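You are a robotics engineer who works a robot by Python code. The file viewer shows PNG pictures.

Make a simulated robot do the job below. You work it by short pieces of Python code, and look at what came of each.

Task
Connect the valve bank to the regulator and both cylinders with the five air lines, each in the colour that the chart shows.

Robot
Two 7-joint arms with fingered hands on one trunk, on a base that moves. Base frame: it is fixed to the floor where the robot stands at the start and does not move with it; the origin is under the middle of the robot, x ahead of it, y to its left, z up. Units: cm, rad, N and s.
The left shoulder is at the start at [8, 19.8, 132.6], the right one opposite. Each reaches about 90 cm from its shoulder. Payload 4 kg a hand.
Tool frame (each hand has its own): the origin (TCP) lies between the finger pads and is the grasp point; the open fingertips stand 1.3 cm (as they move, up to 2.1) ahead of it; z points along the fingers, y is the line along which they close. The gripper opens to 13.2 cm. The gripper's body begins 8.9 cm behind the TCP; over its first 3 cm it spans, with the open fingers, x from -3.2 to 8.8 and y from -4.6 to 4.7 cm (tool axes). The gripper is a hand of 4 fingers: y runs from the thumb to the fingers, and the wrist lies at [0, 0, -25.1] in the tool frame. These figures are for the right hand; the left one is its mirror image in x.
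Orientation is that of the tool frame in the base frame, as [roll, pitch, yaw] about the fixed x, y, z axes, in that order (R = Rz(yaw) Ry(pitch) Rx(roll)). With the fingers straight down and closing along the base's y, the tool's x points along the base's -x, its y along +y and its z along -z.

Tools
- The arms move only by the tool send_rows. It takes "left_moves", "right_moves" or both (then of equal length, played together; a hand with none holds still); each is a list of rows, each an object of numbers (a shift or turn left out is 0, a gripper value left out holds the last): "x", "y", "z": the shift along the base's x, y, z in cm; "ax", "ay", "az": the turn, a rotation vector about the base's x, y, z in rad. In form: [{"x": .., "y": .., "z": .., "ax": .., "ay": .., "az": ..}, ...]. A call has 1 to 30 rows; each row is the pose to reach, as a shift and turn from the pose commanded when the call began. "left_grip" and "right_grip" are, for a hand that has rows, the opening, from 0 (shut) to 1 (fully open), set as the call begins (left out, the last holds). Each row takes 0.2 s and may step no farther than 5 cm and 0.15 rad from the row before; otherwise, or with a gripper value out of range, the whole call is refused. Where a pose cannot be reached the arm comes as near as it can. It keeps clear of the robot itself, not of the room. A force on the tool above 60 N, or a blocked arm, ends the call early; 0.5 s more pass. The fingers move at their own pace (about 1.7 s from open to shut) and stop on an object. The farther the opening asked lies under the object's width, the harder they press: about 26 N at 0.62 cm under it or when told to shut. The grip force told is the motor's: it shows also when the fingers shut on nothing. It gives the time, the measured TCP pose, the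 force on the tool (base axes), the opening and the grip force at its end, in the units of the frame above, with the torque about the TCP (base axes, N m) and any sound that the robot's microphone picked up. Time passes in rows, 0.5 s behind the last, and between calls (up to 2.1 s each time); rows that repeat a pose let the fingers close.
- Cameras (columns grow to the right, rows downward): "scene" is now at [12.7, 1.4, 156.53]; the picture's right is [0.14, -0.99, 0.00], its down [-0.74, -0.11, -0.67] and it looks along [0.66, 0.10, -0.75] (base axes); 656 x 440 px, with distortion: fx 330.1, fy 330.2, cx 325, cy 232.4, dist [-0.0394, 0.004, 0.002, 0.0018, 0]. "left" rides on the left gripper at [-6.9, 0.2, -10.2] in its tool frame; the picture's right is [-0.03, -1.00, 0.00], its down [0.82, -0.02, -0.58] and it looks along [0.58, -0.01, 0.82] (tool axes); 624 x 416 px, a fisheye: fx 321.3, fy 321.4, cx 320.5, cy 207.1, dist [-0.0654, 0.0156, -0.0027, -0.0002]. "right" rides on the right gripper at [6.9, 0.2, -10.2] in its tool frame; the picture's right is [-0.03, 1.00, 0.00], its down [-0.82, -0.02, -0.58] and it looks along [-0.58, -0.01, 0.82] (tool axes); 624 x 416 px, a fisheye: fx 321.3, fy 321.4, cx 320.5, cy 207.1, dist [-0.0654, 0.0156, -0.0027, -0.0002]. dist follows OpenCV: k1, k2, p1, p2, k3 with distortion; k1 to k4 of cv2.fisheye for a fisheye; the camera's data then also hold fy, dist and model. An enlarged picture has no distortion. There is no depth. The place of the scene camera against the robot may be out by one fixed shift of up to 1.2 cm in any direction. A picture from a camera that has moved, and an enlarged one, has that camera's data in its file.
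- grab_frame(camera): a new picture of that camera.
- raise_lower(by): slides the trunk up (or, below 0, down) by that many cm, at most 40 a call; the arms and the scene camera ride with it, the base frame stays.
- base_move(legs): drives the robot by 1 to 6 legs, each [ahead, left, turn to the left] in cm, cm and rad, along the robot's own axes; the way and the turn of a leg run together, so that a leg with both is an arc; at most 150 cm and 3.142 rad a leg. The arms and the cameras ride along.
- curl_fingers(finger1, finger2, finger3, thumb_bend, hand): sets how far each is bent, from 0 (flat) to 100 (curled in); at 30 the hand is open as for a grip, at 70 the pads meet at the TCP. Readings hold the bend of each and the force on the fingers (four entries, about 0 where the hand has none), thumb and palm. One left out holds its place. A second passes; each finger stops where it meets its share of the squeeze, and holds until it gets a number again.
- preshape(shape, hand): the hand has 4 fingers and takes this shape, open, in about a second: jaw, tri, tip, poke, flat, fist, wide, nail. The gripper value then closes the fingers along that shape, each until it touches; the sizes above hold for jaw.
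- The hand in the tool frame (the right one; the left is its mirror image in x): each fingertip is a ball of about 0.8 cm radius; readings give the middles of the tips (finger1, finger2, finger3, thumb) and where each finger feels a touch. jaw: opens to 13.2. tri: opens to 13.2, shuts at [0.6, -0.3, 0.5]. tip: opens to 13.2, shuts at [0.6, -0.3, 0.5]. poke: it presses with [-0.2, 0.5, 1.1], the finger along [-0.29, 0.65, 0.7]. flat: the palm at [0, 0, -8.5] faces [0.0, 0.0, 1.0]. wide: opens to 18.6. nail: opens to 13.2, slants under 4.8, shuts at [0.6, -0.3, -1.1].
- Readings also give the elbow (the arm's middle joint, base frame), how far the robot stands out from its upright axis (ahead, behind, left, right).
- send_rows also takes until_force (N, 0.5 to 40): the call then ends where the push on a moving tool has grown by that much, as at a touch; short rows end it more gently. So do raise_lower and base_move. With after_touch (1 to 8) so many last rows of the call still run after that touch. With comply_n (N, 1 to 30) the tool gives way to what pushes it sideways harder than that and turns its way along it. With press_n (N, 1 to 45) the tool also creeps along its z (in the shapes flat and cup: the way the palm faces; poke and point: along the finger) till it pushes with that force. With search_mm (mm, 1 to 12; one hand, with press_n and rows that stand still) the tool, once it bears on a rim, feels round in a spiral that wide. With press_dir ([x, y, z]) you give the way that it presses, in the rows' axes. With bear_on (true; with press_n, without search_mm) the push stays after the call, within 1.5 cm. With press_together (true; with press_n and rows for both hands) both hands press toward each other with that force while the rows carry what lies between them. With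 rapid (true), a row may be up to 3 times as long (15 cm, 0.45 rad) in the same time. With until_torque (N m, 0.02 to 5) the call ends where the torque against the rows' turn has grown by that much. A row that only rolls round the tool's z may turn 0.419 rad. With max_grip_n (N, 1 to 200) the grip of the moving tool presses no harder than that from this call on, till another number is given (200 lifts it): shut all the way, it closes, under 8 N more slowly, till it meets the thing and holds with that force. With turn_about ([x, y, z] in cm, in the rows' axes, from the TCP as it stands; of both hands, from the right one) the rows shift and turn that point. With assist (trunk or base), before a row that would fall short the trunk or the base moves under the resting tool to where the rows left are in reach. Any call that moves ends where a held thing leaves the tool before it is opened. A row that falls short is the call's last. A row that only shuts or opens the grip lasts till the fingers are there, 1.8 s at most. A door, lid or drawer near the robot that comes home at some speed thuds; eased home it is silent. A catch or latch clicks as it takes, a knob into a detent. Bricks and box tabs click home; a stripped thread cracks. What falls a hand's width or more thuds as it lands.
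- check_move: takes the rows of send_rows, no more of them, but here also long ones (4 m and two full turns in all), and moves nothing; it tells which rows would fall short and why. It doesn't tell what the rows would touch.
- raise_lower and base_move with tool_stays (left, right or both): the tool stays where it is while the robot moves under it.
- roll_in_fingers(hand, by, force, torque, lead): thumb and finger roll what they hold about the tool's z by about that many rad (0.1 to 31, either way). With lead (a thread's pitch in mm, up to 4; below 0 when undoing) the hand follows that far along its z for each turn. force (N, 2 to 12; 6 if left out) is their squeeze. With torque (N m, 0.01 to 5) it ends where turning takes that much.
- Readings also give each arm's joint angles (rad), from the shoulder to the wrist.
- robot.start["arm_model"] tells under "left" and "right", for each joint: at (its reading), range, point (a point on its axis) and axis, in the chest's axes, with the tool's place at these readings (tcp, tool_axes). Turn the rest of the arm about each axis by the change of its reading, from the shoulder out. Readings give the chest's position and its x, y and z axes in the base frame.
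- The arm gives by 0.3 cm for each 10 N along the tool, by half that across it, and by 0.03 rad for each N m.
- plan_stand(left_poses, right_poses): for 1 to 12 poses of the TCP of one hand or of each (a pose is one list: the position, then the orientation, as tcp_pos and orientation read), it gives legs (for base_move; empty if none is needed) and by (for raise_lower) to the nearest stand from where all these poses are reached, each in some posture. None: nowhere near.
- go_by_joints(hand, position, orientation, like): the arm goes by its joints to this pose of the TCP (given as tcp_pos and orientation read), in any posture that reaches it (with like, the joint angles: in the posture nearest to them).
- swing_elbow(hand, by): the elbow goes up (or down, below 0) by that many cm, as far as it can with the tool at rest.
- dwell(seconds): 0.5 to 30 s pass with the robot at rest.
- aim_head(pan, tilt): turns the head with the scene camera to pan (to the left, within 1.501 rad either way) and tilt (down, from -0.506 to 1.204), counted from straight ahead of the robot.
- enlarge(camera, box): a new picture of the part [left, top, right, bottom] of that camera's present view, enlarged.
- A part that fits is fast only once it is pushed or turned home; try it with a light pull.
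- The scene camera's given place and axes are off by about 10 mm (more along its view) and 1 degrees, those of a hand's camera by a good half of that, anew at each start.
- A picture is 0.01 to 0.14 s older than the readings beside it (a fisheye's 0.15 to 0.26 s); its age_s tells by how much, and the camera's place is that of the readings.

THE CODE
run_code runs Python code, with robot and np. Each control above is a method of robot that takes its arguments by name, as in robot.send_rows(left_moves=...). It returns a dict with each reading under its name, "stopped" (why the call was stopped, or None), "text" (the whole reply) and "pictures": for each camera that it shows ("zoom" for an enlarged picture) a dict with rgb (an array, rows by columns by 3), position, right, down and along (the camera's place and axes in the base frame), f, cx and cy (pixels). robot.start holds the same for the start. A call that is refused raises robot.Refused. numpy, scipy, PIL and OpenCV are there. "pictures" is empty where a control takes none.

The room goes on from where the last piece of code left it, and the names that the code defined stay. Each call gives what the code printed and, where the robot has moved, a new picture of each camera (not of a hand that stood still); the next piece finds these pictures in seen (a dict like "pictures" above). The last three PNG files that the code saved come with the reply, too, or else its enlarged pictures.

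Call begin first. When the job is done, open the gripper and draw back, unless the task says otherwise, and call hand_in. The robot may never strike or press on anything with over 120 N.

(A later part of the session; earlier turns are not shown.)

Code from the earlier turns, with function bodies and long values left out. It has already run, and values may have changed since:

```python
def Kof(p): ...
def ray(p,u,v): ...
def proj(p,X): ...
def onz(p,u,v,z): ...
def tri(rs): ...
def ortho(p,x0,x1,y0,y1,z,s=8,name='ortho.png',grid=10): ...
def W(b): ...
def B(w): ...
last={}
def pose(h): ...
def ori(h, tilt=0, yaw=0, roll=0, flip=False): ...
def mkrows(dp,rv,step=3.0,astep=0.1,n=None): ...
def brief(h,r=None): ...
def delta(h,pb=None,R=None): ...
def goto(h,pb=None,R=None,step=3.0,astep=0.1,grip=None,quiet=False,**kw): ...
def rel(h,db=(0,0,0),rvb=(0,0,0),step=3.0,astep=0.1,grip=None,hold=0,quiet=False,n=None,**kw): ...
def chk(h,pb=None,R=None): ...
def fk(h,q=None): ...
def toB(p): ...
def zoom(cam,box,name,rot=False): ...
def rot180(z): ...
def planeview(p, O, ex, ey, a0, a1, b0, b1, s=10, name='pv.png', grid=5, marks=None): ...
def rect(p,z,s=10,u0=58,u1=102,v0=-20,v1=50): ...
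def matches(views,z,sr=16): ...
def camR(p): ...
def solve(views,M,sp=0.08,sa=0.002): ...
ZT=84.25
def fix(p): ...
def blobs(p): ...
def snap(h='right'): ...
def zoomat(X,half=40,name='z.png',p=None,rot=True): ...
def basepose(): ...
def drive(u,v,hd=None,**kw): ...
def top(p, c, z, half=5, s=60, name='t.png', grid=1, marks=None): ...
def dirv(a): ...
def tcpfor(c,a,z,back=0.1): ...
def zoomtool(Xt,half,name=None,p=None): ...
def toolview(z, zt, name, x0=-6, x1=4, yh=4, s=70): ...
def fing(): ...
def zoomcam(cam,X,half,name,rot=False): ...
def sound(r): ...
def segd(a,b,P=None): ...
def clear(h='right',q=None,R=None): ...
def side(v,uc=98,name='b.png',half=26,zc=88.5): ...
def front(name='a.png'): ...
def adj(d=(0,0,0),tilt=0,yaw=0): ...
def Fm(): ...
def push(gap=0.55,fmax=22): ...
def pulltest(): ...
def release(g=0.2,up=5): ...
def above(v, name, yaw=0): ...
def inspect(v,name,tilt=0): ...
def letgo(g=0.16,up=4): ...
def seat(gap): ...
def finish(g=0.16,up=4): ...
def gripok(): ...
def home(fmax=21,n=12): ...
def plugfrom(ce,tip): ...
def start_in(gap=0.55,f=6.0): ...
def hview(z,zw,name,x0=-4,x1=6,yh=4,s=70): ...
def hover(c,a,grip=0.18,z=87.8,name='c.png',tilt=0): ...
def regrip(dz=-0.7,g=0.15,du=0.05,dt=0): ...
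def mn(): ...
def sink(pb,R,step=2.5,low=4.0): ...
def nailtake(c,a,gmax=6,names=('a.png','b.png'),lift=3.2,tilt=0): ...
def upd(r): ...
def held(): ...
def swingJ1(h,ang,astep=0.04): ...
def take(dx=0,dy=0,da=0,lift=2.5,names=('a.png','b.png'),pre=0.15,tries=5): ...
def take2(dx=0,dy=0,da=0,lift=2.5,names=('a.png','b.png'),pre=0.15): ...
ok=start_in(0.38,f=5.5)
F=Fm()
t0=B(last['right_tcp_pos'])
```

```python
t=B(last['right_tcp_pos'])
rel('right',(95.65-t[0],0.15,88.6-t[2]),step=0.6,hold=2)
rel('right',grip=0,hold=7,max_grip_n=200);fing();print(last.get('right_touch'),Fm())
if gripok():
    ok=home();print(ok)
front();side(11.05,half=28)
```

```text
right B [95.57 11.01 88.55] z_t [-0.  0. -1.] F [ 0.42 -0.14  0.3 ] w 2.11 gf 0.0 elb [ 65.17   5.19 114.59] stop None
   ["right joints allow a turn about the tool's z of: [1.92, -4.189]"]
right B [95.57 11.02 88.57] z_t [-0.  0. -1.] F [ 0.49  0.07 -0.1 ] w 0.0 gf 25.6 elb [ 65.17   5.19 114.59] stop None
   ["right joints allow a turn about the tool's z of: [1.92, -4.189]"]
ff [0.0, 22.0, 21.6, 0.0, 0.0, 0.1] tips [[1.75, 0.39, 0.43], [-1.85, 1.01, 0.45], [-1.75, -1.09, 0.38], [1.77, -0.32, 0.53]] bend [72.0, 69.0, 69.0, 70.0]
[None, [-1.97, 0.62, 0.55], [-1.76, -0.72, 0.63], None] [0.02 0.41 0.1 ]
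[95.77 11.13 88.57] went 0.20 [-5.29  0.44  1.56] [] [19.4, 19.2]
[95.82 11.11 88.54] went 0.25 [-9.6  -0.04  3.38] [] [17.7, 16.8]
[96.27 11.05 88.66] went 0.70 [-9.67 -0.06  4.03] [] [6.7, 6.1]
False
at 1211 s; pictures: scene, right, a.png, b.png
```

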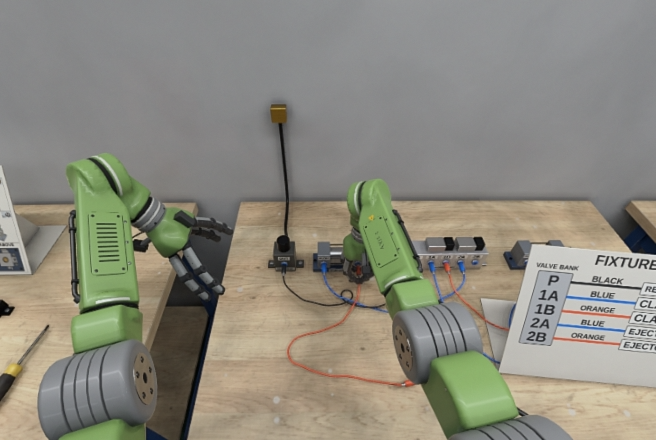

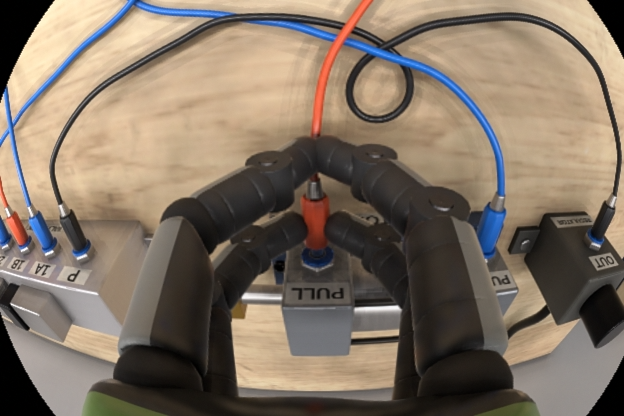

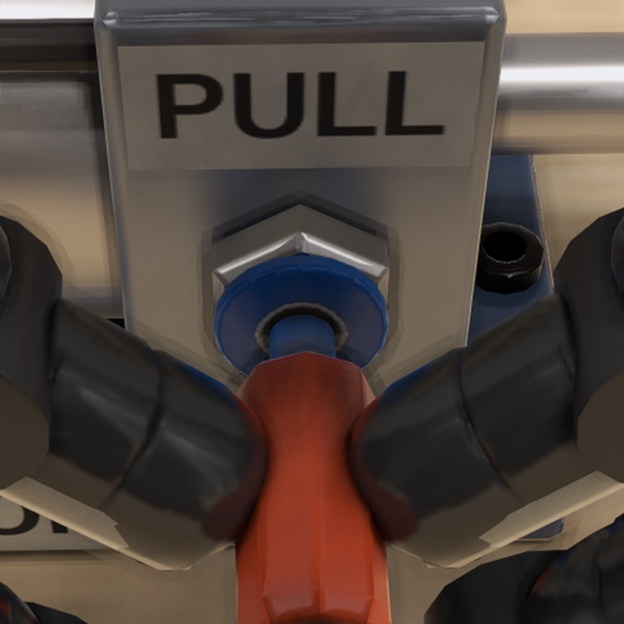

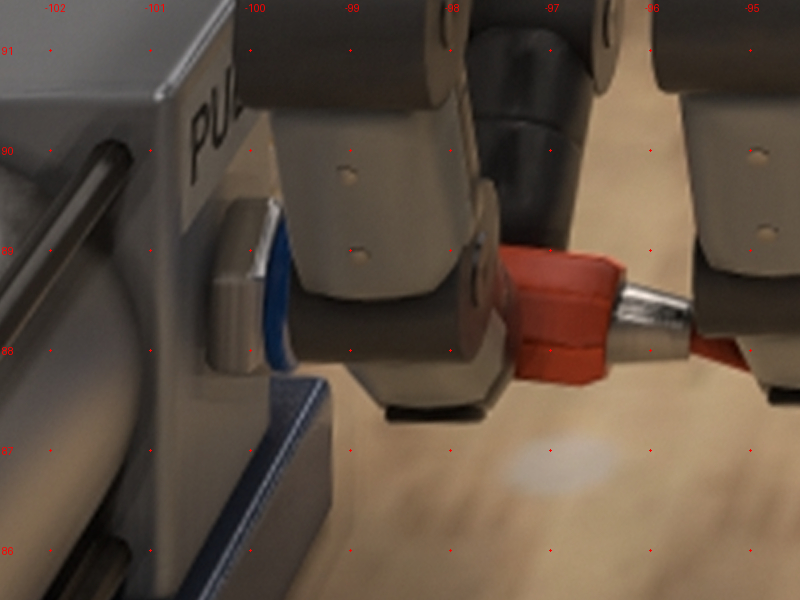

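```python
F=Fm();rel('right',((F[0]+1)/22.,0,0),hold=2,quiet=True)
rel('right',grip=0.15,hold=5,quiet=True)
t=B(last['right_tcp_pos'])
rel('right',(95.6-t[0],11.03-t[1],88.3-t[2]),step=0.4,hold=2);fing()
front();side(11.05,half=28)
```

```text
right B [95.66 11.05 88.2 ] z_t [-0.  0. -1.] F [ 0.09 -0.59 -0.1 ] w 1.99 gf 0.1 elb [ 65.25   5.09 114.25] stop None
   ["right joints allow a turn about the tool's z of: [1.92, -4.189]"]
ff [0.1, 0.0, 0.0, 0.0, 0.0, 0.1] tips [[1.9, 1.79, 0.51], [-1.82, 1.73, 0.53], [-1.77, -1.81, 0.47], [1.82, -1.84, 0.47]] bend [64.0, 64.0, 64.0, 64.0]
at 1214 s; pictures: scene, right, a.png, b.png
```

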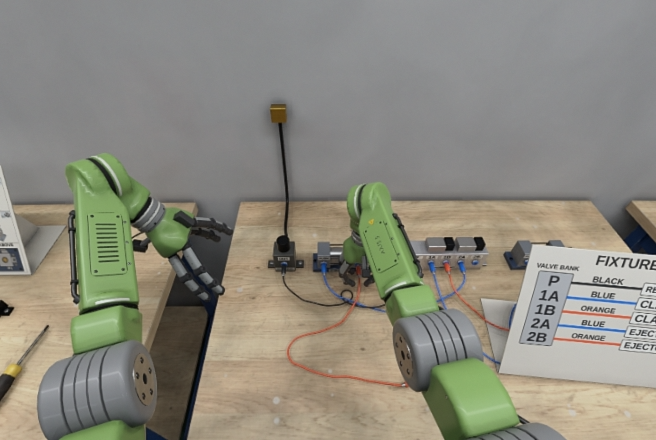

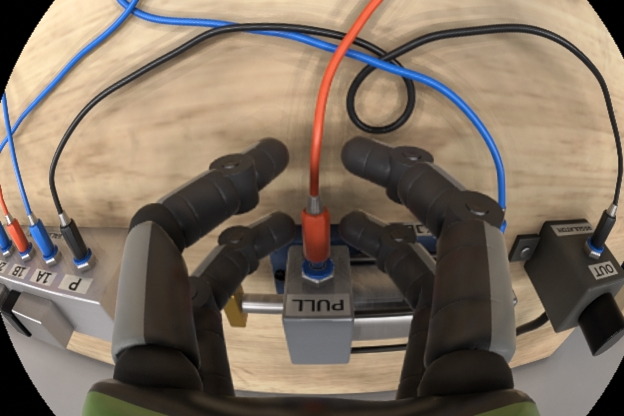

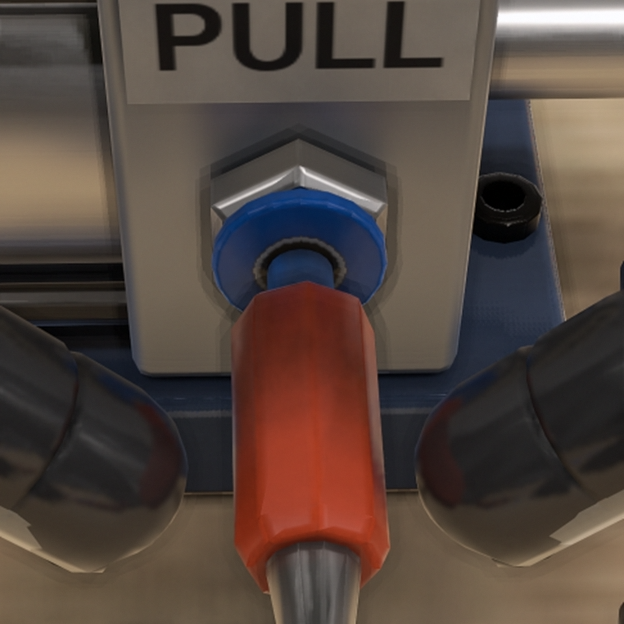

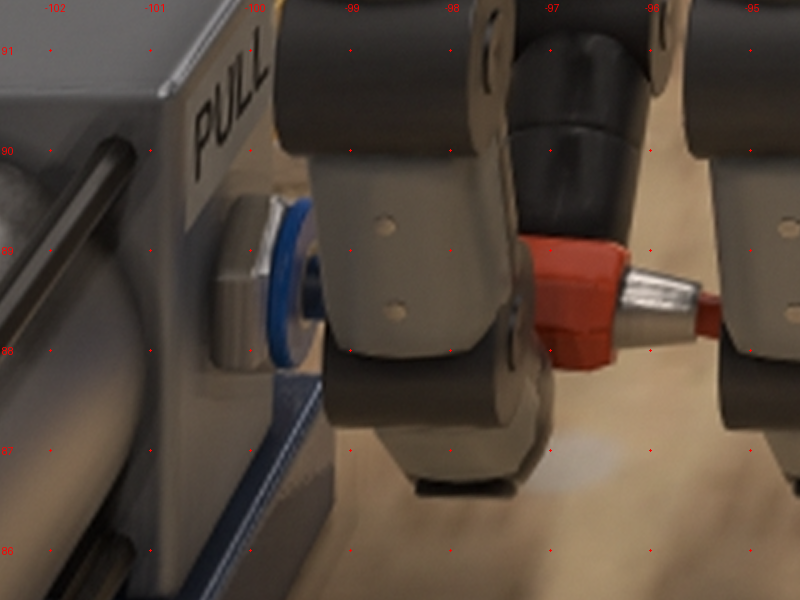

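```python
rel('right',(-0.1,0,0.05),hold=1,quiet=True)
rel('right',grip=0,hold=7,max_grip_n=200);fing();print(last.get('right_touch'),Fm())
side(11.05,half=28,name='c.png')
if gripok():
    ok=home();print(ok,last.get('right_touch'))
front();side(11.05,half=28)
```

```text
right B [95.52 11.13 88.3 ] z_t [-0.  0. -1.] F [-0.64  0.21 -0.4 ] w 0.0 gf 26.6 elb [ 65.3    5.18 113.97] stop None
   ["right joints allow a turn about the tool's z of: [1.92, -4.189]"]
ff [0.0, 22.2, 21.7, 0.0, 0.0, 0.0] tips [[1.89, 0.55, 0.56], [-1.82, 0.92, 0.41], [-1.87, -1.19, 0.43], [1.96, -0.11, 0.55]] bend [71.0, 70.0, 68.0, 70.0]
[None, [-1.81, 0.5, 0.32], [-1.8, -0.67, 0.45], None] [0.17 0.28 0.08]
[95.6  11.02 88.3 ] went 0.08 [-4.95  0.4   0.11] [] [22.4, 21.8]
[95.52 10.96 88.22] went -0.01 [-8.67  0.76  0.03] [] [22.8, 21.7]
[95.75 11.07 88.32] went 0.22 [-12.57   0.05  -0.31] [] [22.4, 22.1]
[96.08 11.11 88.34] went 0.56 [-10.78   0.09  -0.03] [] [22.5, 22.1]
[96.26 11.07 88.31] went 0.74 [-14.06  -0.11   1.01] [] [22.7, 23.2]
[96.37 11.23 88.28] went 0.84 [-19.99  -1.2    2.42] [] [22.7, 24.4]
[96.41 10.99 88.27] went 0.89 [-21.85  -1.26   2.43] [] [22.6, 24.3]
True [None, [-1.77, 0.54, 0.32], [-1.8, -0.68, 0.42], None]
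at 1223 s; pictures: scene, right, c.png, a.png, b.png
```

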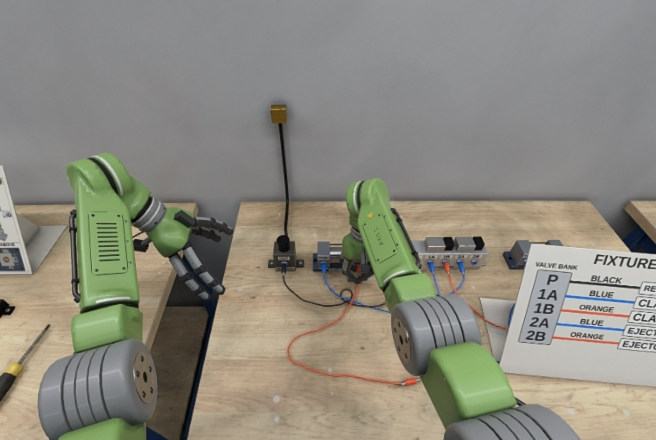

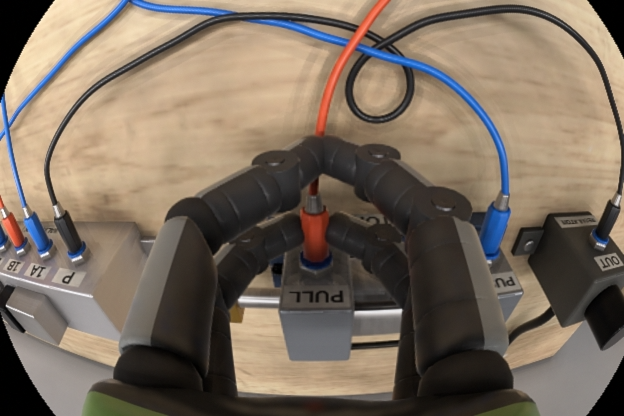

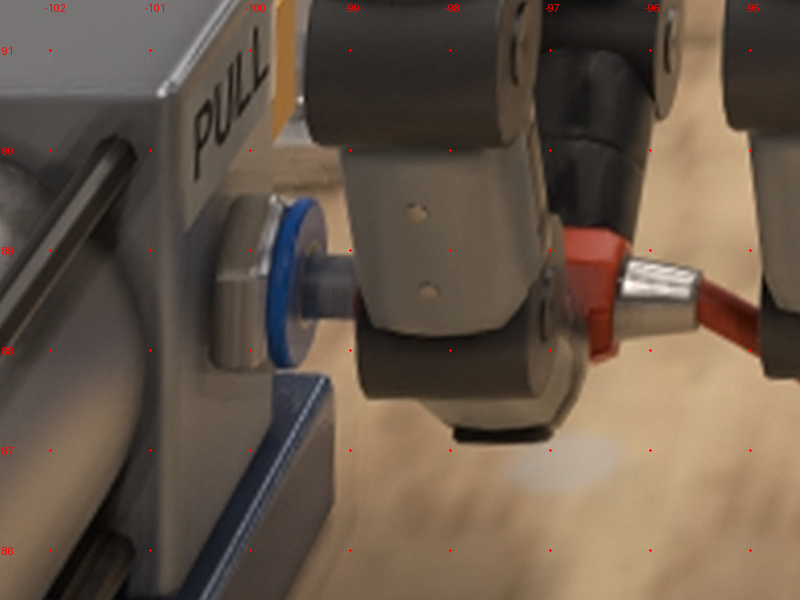

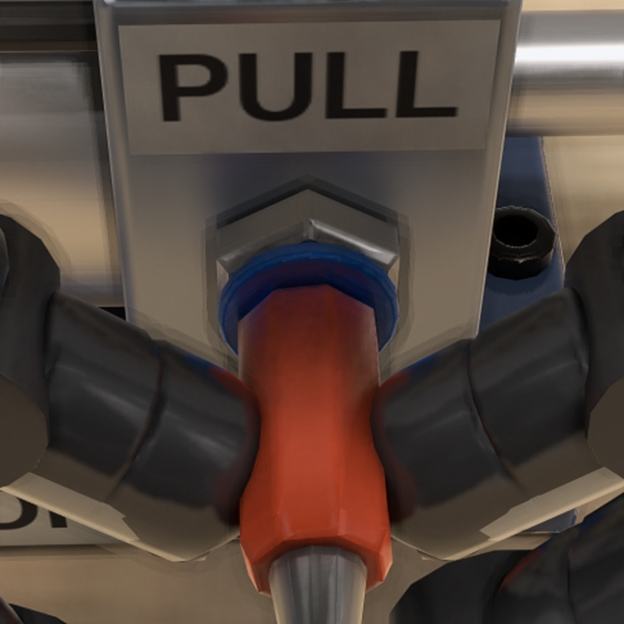

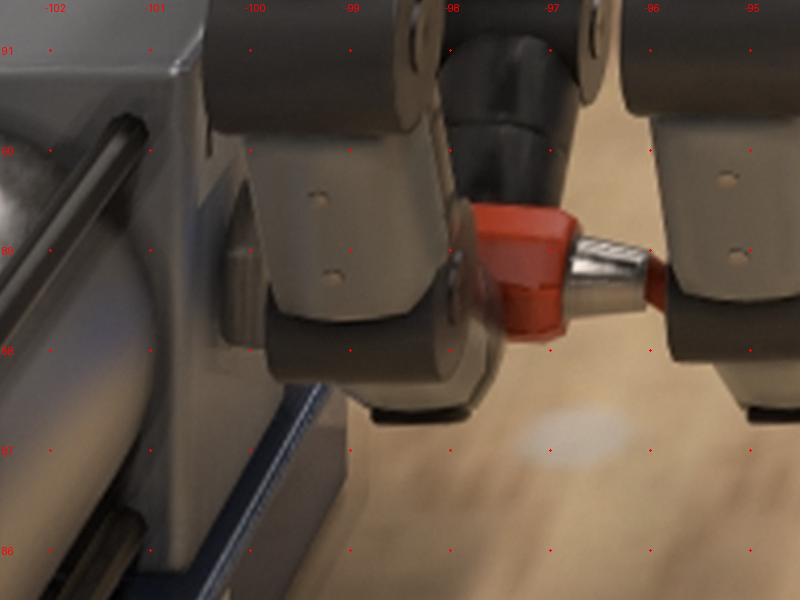

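```python
finish(g=0.15)
rel('right',(-0.5,0,3),step=1.5,quiet=True)
inspect(11.1,'a.png');side(11.05,half=28)
zs=zoomcam('left',[72,8,85],110,'c.png',True)
```

```text
eased [-3.17  0.1  -0.02]
pull [96.32 11.05 88.35] [4.02 1.01 0.03]
home [96.45 10.97 88.3 ] [-18.2    1.22   1.91]
eased [-1.76  0.9   0.33]
ff [0.1, 0.0, 0.0, 0.0, 0.0, 0.0] tips [[1.79, 1.83, 0.55], [-1.84, 1.73, 0.55], [-1.78, -1.75, 0.43], [1.95, -1.84, 0.47]] bend [64.0, 64.0, 64.0, 64.0]
right B [96.5  10.91 92.36] z_t [-0.  0. -1.] F [-0.11 -1.33 -0.6 ] w 1.97 gf 0.2 elb [ 65.95   5.19 116.31] stop None
   ["right joints allow a turn about the tool's z of: [2.094, -4.014]"]
at 1238 s; pictures: scene, right, a.png, b.png, c.png
```

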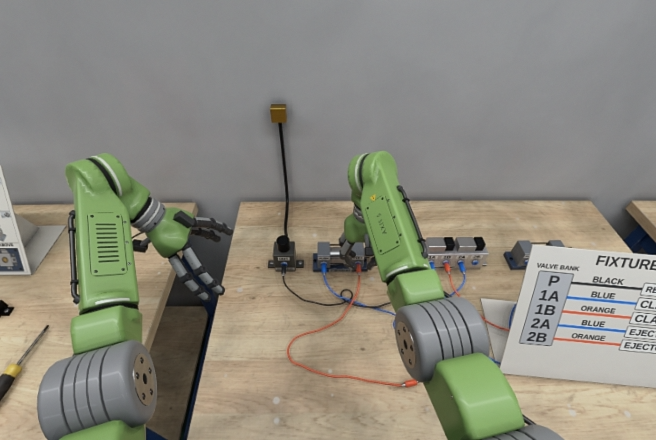

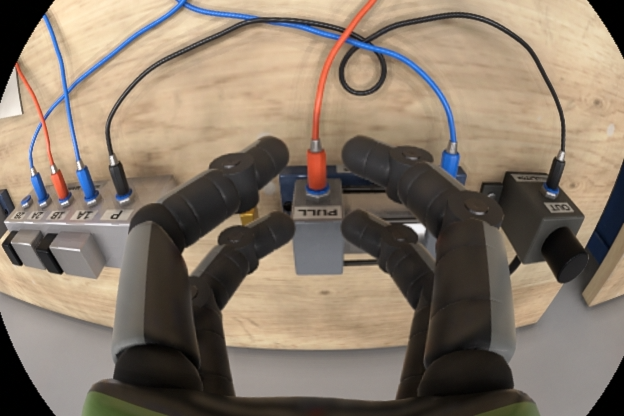

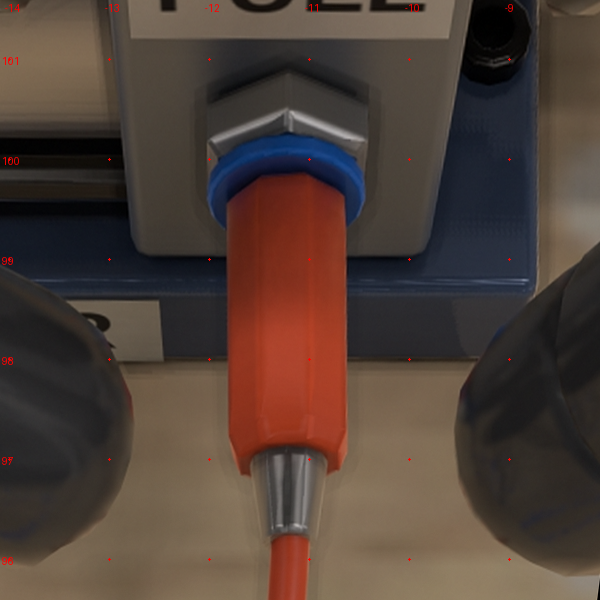

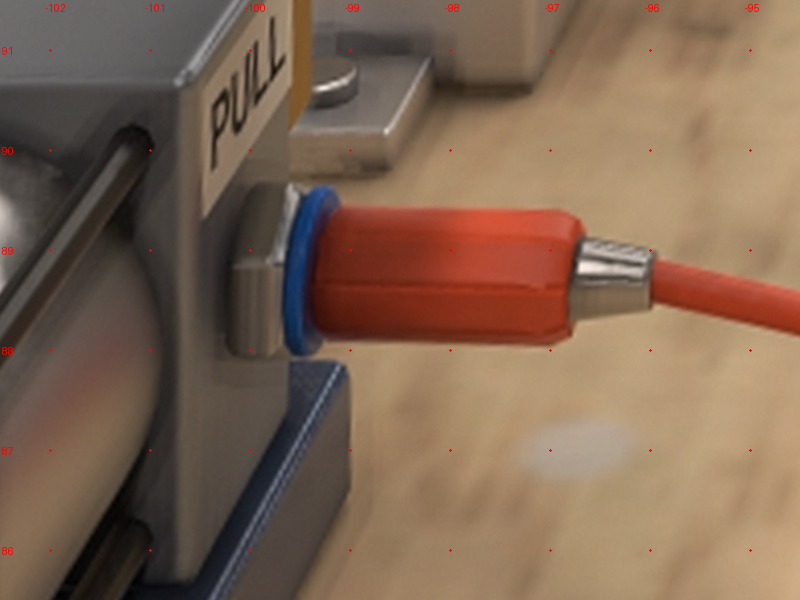

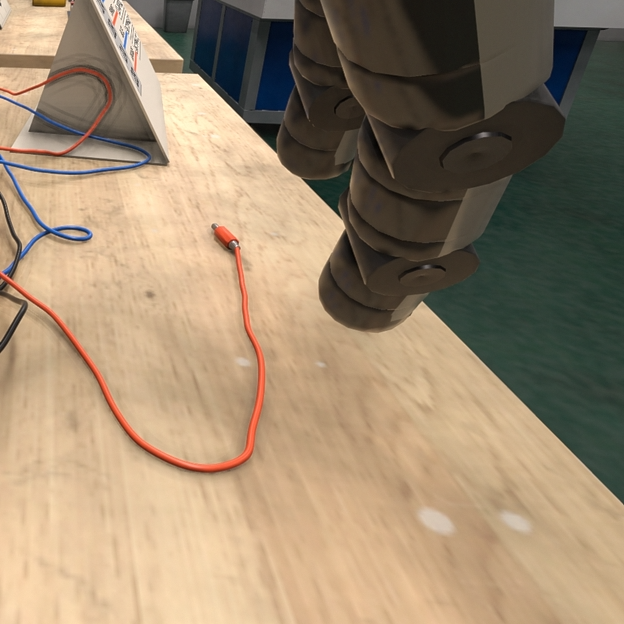

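```python
goto('right',[96,6,100],ori('right',0,0),step=2)
r=upd(robot.raise_lower(by=5));print(last['trunk travel left (down, up)'])
drive(33.5,10);brief('right');brief('left');print(clear(),fk('right'))
chk('right',[93.9,-20.45,89.5],ori('right',-8,0))
```

```text
right B [ 95.95   5.87 100.06] z_t [-0.  0. -1.] F [ 0.26 -1.07 -0.1 ] w 1.97 gf 0.0 elb [ 65.87   2.67 119.19] stop None
   ["right joints allow a turn about the tool's z of: [2.618, -3.84]"]
[-79.3, 4.7]
base (array([33.55,  9.91]), -0.0040000000000000036) None
right B [ 97.64  -4.51 105.15] z_t [-0.    0.01 -1.  ] F [0.71 0.   0.6 ] w 1.97 gf 0.1 elb [ 67.39  -7.58 124.61] stop None
left B [ 89.64  31.47 109.89] z_t [ 0.04 -0.53 -0.85] F [ 0.42 -0.14  0.2 ] w 13.23 gf 0.1 elb [ 60.13  35.74 123.37] stop None
{'l2': np.float64(20.7), 'elb': np.float64(15.2), 'fore': np.float64(16.7), 'wrist': np.float64(17.2), 'hand': np.float64(13.1), 'cam': np.float64(14.7)} [[ 42.11 -10.04 148.07]
 [ 42.09 -10.01 138.07]
 [ 50.33  -9.17 123.46]
 [ 67.38  -7.51 124.64]
 [ 77.73  -6.5  124.16]
 [ 97.42  -4.6  130.43]
 [ 97.41  -4.56 123.43]
 [ 97.41  -4.46 105.29]]
every row is in reach
right fingertips at the last pose, as now bent (base frame): [[88.3, -31.4, 89.2], [91.8, -31.9, 88.7], [91.3, -35.4, 88.8], [87.7, -34.9, 89.3]]
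at 1242 s; pictures: scene, right, left
```

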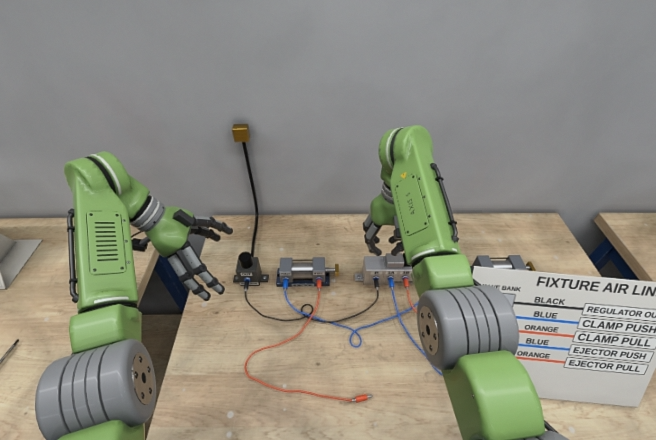

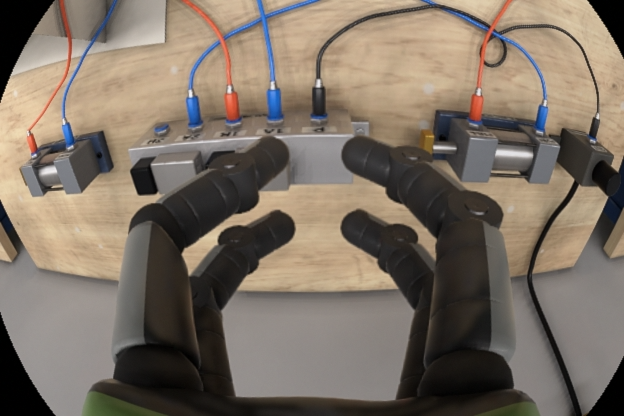

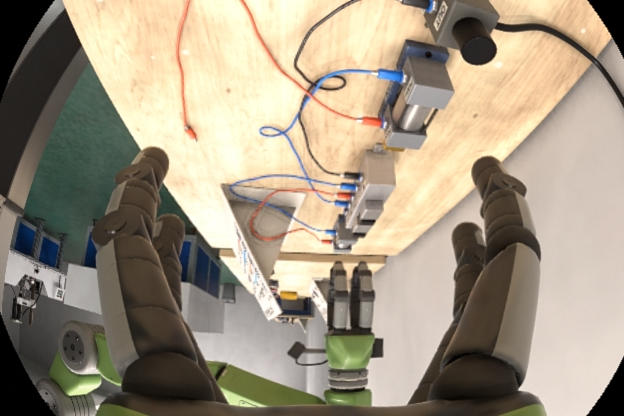

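```python
def cl(): return {k:float(v) for k,v in clear().items()}
for P,tl in [([96,-12,100],-8),([95,-17,98],-8),([94.5,-20.45,97],-8),([94.2,-20.45,95],-8),([94,-20.45,93.5],-8),([94,-20.45,92],-8)]:
    goto('right',P,ori('right',tl,0),step=1.5,quiet=True);print(P,cl(),B(last['right_elbow']),last['trunk travel left (down, up)'],Fm())
    if mn()<2.5: break
print(fk('right'))
zoomcam('left',[88,-20,108],90,'a.png',True)
```

```text
[96, -12, 100] {'l2': 18.3, 'elb': 10.7, 'fore': 10.9, 'wrist': 10.2, 'hand': 7.3, 'cam': 6.7} [ 68.16 -10.54 124.22] [-79.0, 5.0] [-0.65 -0.4  -0.8 ]
[95, -17, 98] {'l2': 17.3, 'elb': 8.6, 'fore': 7.4, 'wrist': 6.3, 'hand': 4.0, 'cam': 1.0} [ 67.78 -13.15 123.04] [-79.0, 5.0] [-0.11 -0.62  0.9 ]
[[ 42.05  -9.72 148.05]
 [ 42.03  -9.72 138.05]
 [ 50.73 -10.87 123.73]
 [ 67.73 -13.13 122.81]
 [ 77.78 -14.47 120.44]
 [ 98.19 -17.19 123.  ]
 [ 97.26 -17.2  116.06]
 [ 94.88 -17.22  98.08]]
at 1245 s; pictures: scene, right, left, a.png
```

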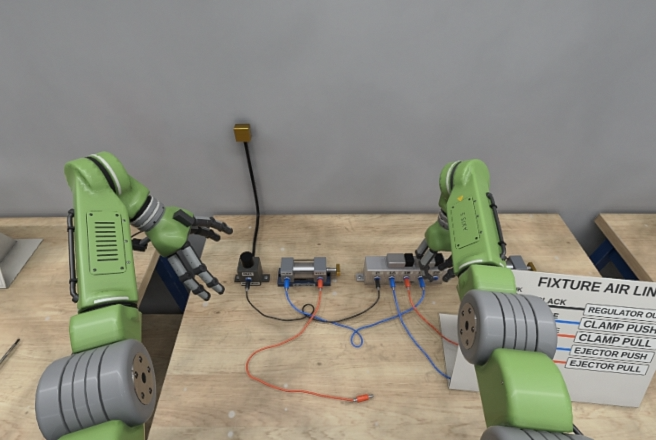

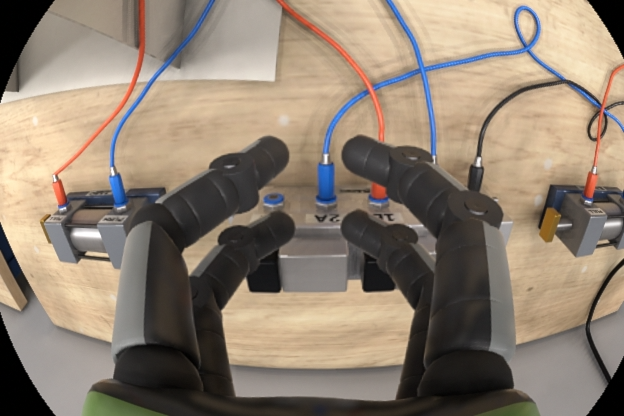

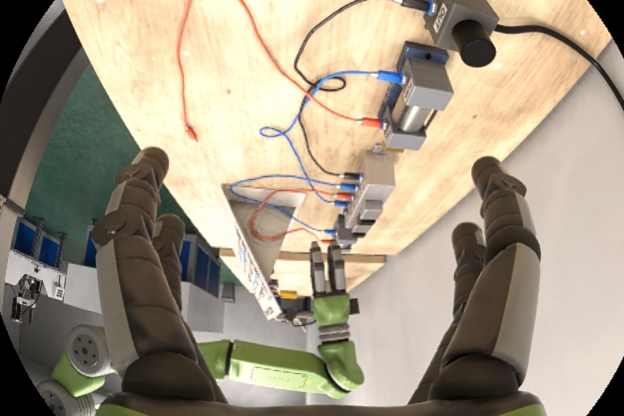

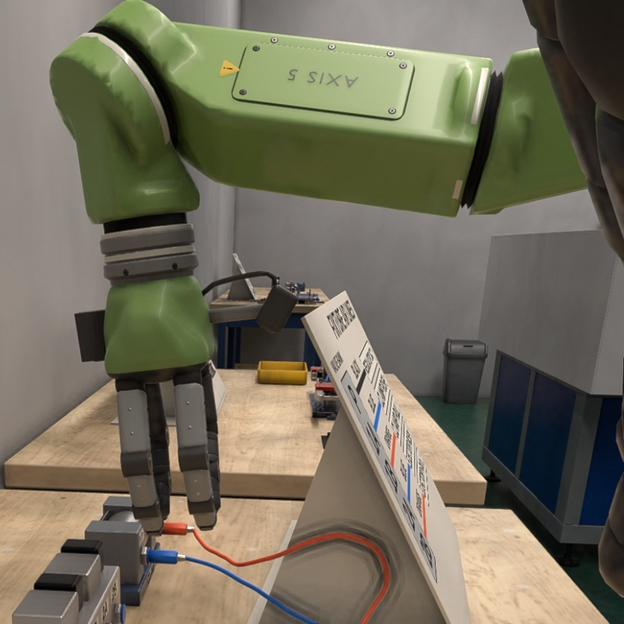

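```python
goto('right',[95,-10,98],ori('right',-8,0),step=1.5,quiet=True)
r=upd(robot.raise_lower(by=4.5));print(last['trunk travel left (down, up)'])
drive(33.8,14)
goto('right',[95,-10,96],ori('right',-8,0),step=1.5,quiet=True);print(cl(),B(last['right_elbow']))
r=upd(robot.swing_elbow(hand='right',by=5));brief('right',r);print(cl(),last['right_joint angles'])
for P,tl in [([94.3,-11,92.3],-8),([94.2,-15,92.3],-8),([94.1,-18,92.3],-8),([94,-20.45,92.3],-8),([94,-20.45,91],-8),([94,-20.45,89.7],-8)]:
    goto('right',P,ori('right',tl,0),step=1.5,quiet=True);print(P,B(last['right_tcp_pos']),cl(),B(last['right_elbow']),last['trunk travel left (down, up)'],Fm())
    if mn()<1.5: break
print(fk('right'))
zoomcam('left',[88,-20,105],90,'a.png',True)
```

```text
[-83.5, 0.5]
base (array([33.99, 13.91]), 0.0) None
{'l2': 20.1, 'elb': 12.0, 'fore': 10.3, 'wrist': 8.8, 'hand': 7.9, 'cam': 7.7} [ 67.46  -7.82 124.06]
right B [ 94.81 -10.07  96.16] z_t [-0.14  0.   -0.99] F [-0.23  0.17  0.6 ] w 1.97 gf 0.0 elb [ 68.15  -7.81 128.17] stop None
{'l2': 21.8, 'elb': 13.5, 'fore': 11.3, 'wrist': 9.0, 'hand': 8.1, 'cam': 7.9} [0.08, 0.559, 0.749, 0.152, 2.503, 1.943, 0.857]
[94.3, -11, 92.3] [ 94.27 -11.29  92.53] {'l2': 20.1, 'elb': 11.4, 'fore': 8.1, 'wrist': 7.3, 'hand': 7.2, 'cam': 7.1} [ 67.84  -8.47 125.21] [-84.2, -0.3] [-0.03  0.91 -0.1 ]
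[94.2, -15, 92.3] [ 94.31 -14.76  91.78] {'l2': 19.0, 'elb': 9.8, 'fore': 5.7, 'wrist': 5.1, 'hand': 5.0, 'cam': 4.0} [ 67.91  -9.98 124.89] [-82.8, 1.2] [ 0.12 -0.79 -0.1 ]
[94.1, -18, 92.3] [ 94.04 -18.26  92.4 ] {'l2': 18.3, 'elb': 8.7, 'fore': 4.4, 'wrist': 3.8, 'hand': 3.7, 'cam': 1.6} [ 68.04 -11.66 124.44] [-82.3, 1.7] [-0.68 -0.2   1.  ]
[94, -20.45, 92.3] [ 94.06 -20.29  92.27] {'l2': 17.6, 'elb': 7.9, 'fore': 3.6, 'wrist': 3.5, 'hand': 3.5, 'cam': 1.3} [ 68.49 -12.46 124.18] [-81.9, 2.1] [ 0.81 -0.69 -0.1 ]
[[ 42.36  -5.78 150.41]
 [ 42.34  -5.78 140.41]
 [ 52.13  -8.35 127.01]
 [ 68.52 -12.66 124.23]
 [ 77.5  -15.02 119.52]
 [ 97.43 -20.26 117.12]
 [ 96.43 -20.27 110.19]
 [ 93.86 -20.31  92.23]]
at 1257 s; pictures: scene, right, left, a.png
```

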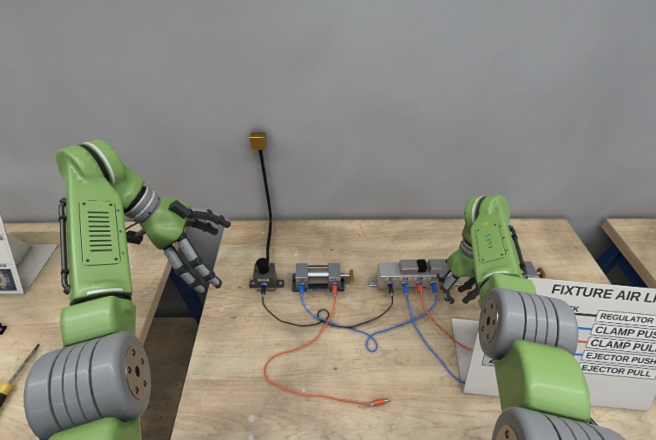

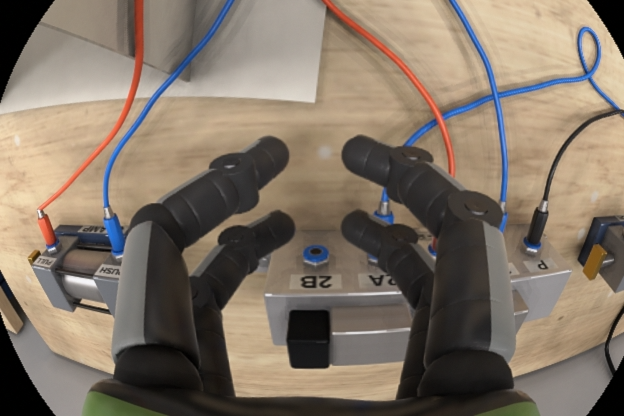

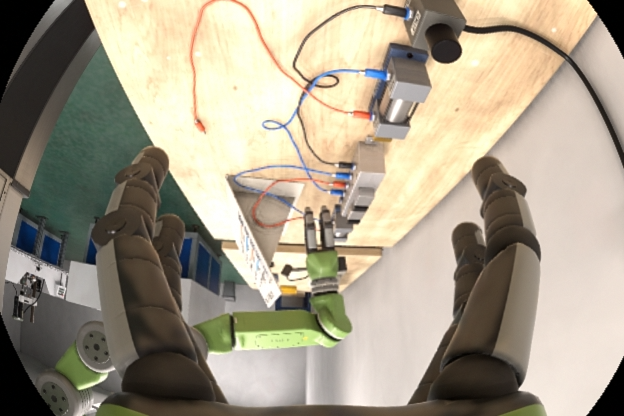

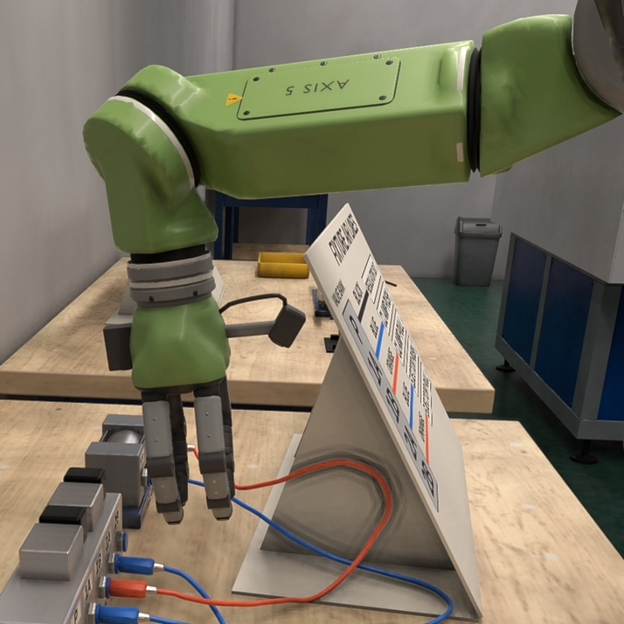

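```python
rel('right',grip=0.08,hold=2,quiet=True)
goto('right',[94,-20.45,90.8],ori('right',-8,0),step=1,quiet=True);print(cl(),B(last['right_elbow']),last['trunk travel left (down, up)'])
r=upd(robot.swing_elbow(hand='right',by=4));print(cl(),B(last['right_elbow']),last['right_joint angles'],last['trunk travel left (down, up)'])
if clear()['fore']>2:
    goto('right',[94,-20.45,89.6],ori('right',-8,0),step=1,quiet=True);print(B(last['right_tcp_pos']),cl(),B(last['right_elbow']),last['trunk travel left (down, up)'],Fm())
zoomcam('left',[88,-20,105],90,'a.png',True)
zoomtool([-4,0,0.9],70,'b.png')
print(fk('right'))
```

```text
{'l2': 17.1, 'elb': 7.3, 'fore': 2.5, 'wrist': 3.6, 'hand': 3.6, 'cam': 2.0} [ 68.65 -12.81 124.3 ] [-81.4, 2.6]
{'l2': 17.9, 'elb': 8.2, 'fore': 3.2, 'wrist': 3.7, 'hand': 3.7, 'cam': 2.1} [ 69.41 -13.18 126.4 ] [0.262, 0.733, 0.466, 0.141, 2.557, 1.778, 0.757] [-81.4, 2.6]
[ 93.96 -20.22  89.62] {'l2': 17.3, 'elb': 7.6, 'fore': 2.4, 'wrist': 4.0, 'hand': 4.1, 'cam': 2.7} [ 69.58 -12.94 125.63] [-82.6, 1.4] [ 0.12 -0.79  0.  ]
[[ 42.55  -5.66 151.34]
 [ 42.53  -5.66 141.34]
 [ 53.57  -8.59 129.03]
 [ 69.82 -12.92 125.54]
 [ 78.14 -15.13 119.69]
 [ 97.6  -20.32 114.69]
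 [ 96.62 -20.29 107.76]
 [ 94.1  -20.23  89.8 ]]
at 1261 s; pictures: scene, right, a.png, b.png
```

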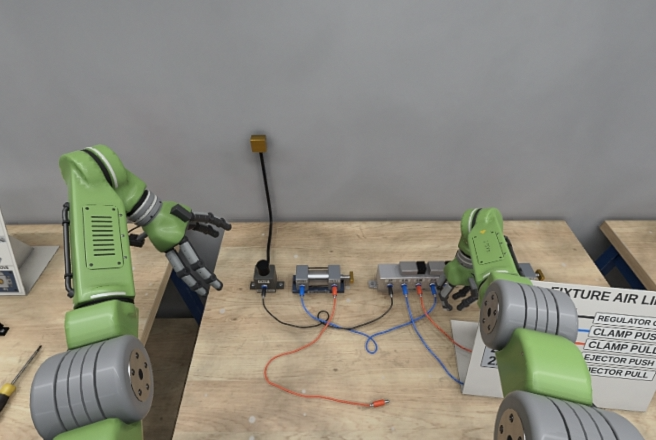

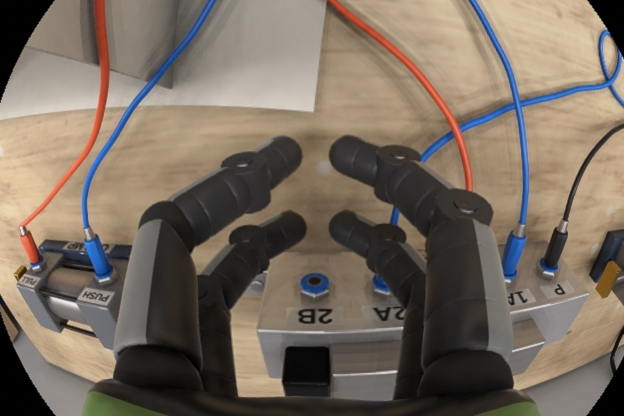

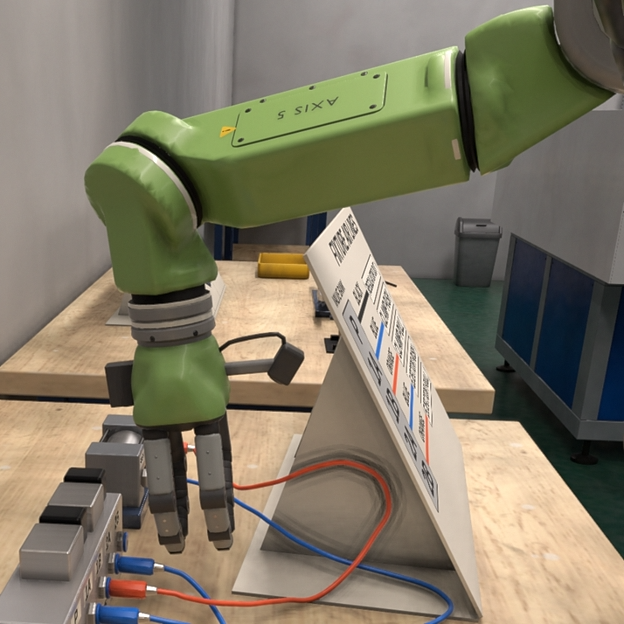

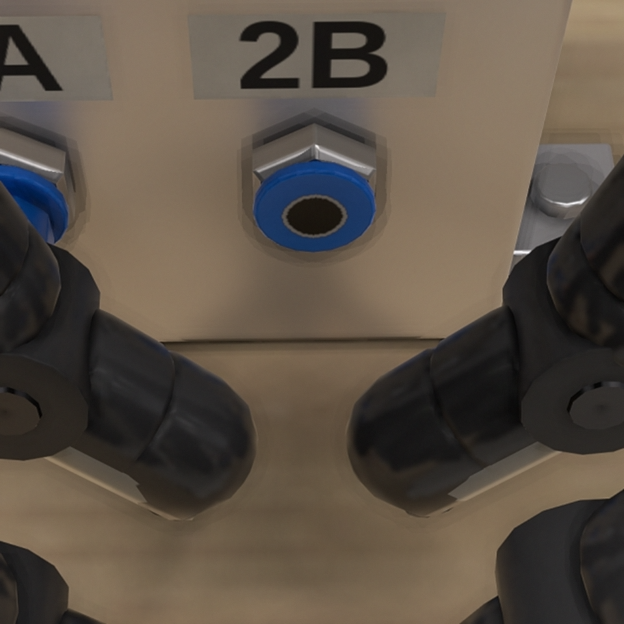

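```python
Q2B=list(last['right_joint angles'])
for P,tl in [([94,-20.3,92.3],-8),([94.2,-15,92.6],-8),([94.3,-9,93],-8),([93,-5,100],-4)]:
    goto('right',P,ori('right',tl,0),step=1.5,quiet=True);print(cl())
drive(21,17)
r=upd(robot.raise_lower(by=-4));brief('right');brief('left')
ps=toB(robot.grab_frame(camera='scene')['pictures']['scene'])
zl=zoomcam('left',[70,-1,85],60,None,True);top(zl,[70,-1],ZT+0.6,half=8,s=50,name='a.png')
chk('right',[68.5,1,91],ori('right',-6,-65))
```

```text
{'l2': 17.7, 'elb': 8.0, 'fore': 3.6, 'wrist': 3.5, 'hand': 3.4, 'cam': 1.3}
{'l2': 18.5, 'elb': 9.4, 'fore': 5.6, 'wrist': 5.0, 'hand': 4.9, 'cam': 3.8}
{'l2': 19.8, 'elb': 11.7, 'fore': 9.5, 'wrist': 9.1, 'hand': 8.9, 'cam': 9.2}
{'l2': 23.4, 'elb': 16.1, 'fore': 15.2, 'wrist': 12.7, 'hand': 10.6, 'cam': 12.8}
base (array([21.15, 17.3 ]), 0.0020000000000000018) None
right B [79.8  -1.89 96.05] z_t [-0.07 -0.   -1.  ] F [ 0.17 -0.48  0.  ] w 0.97 gf 0.1 elb [ 50.37  -2.24 119.05] stop None
left B [ 76.69  39.3  110.3 ] z_t [ 0.04 -0.53 -0.85] F [-1.03  0.15  0.  ] w 13.23 gf 0.0 elb [ 47.33  43.14 123.7 ] stop None
every row is in reach
right fingertips at the last pose, as now bent (base frame): [[68.7, -6.8, 90.6], [69.7, -10.2, 90.2], [67.2, -11.0, 90.2], [66.2, -7.4, 90.6]]
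at 1270 s; pictures: scene, right, left, a.png
```

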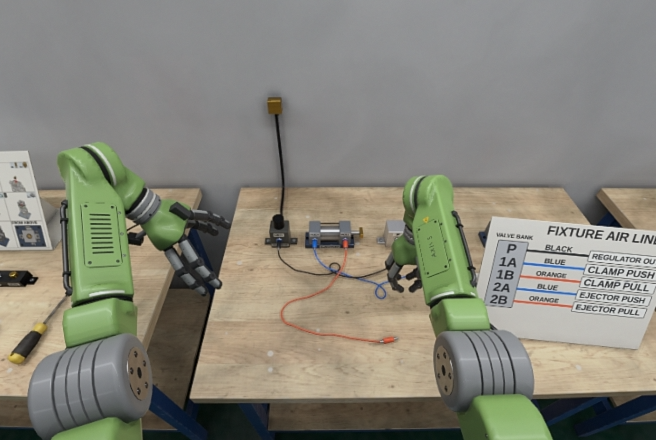

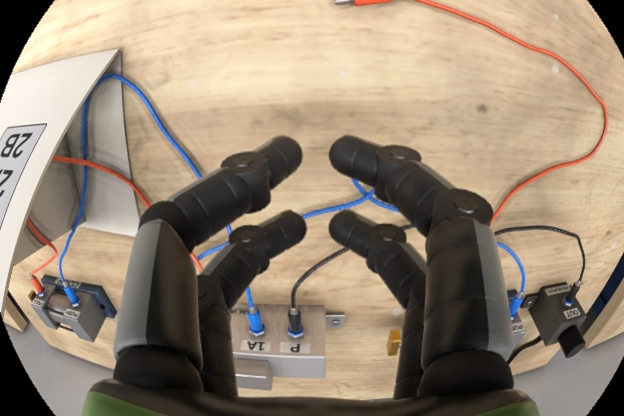

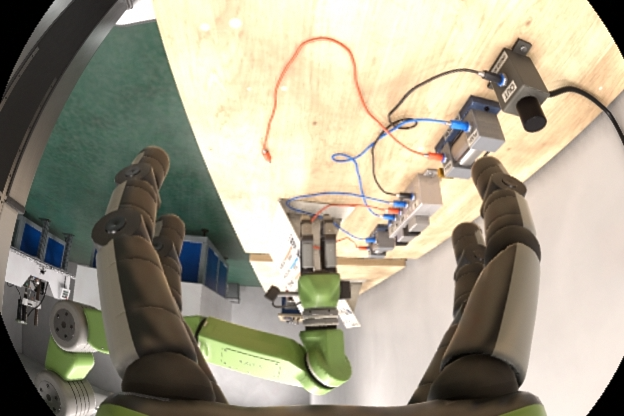

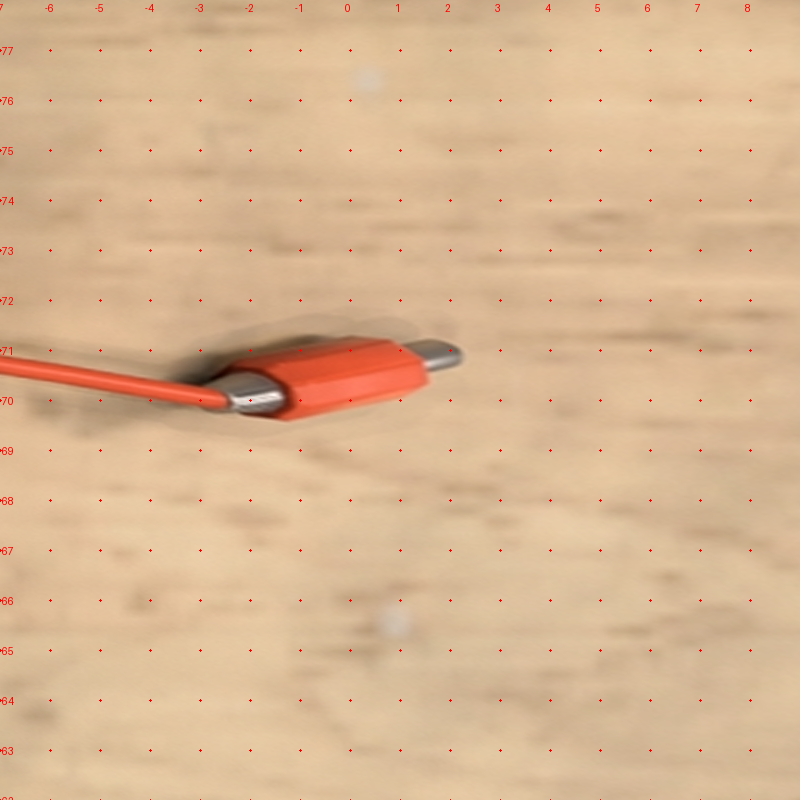

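```python
c,a=plugfrom([69.95,2.4],[70.95,-2.2]);print(c,a)
goto('right',[72,3,94],ori('right',-8,-50),step=2,grip=0.18,quiet=True)
goto('right',tcpfor(c,a,90),ori('right',-8,a),step=2);print(cl())
zz=hover(c,a,tilt=-8,name='a.png')
top(zz,c,ZT+0.6,half=4,s=80,name='b.png')
```

```text
[70.4   0.34] -77.7352262721076
right B [70.04  2.19 90.18] z_t [-0.03  0.14 -0.99] F [ 0.51 -0.03  0.4 ] w 2.32 gf 0.2 elb [ 40.33  -1.99 109.92] stop None
   ["right joints allow a turn about the tool's z of: [1.047, -5.236]"]
{'l2': 36.7, 'elb': 29.0, 'fore': 20.3, 'wrist': 17.9, 'hand': 16.0, 'cam': 27.4}
right B [70.02  2.23 87.62] z_t [-0.03  0.13 -0.99] F [ 0.4   0.06 -1.  ] w 2.32 gf 0.0 elb [ 39.87  -2.44 109.26] stop None
at 1275 s; pictures: scene, right, a.png, b.png
```

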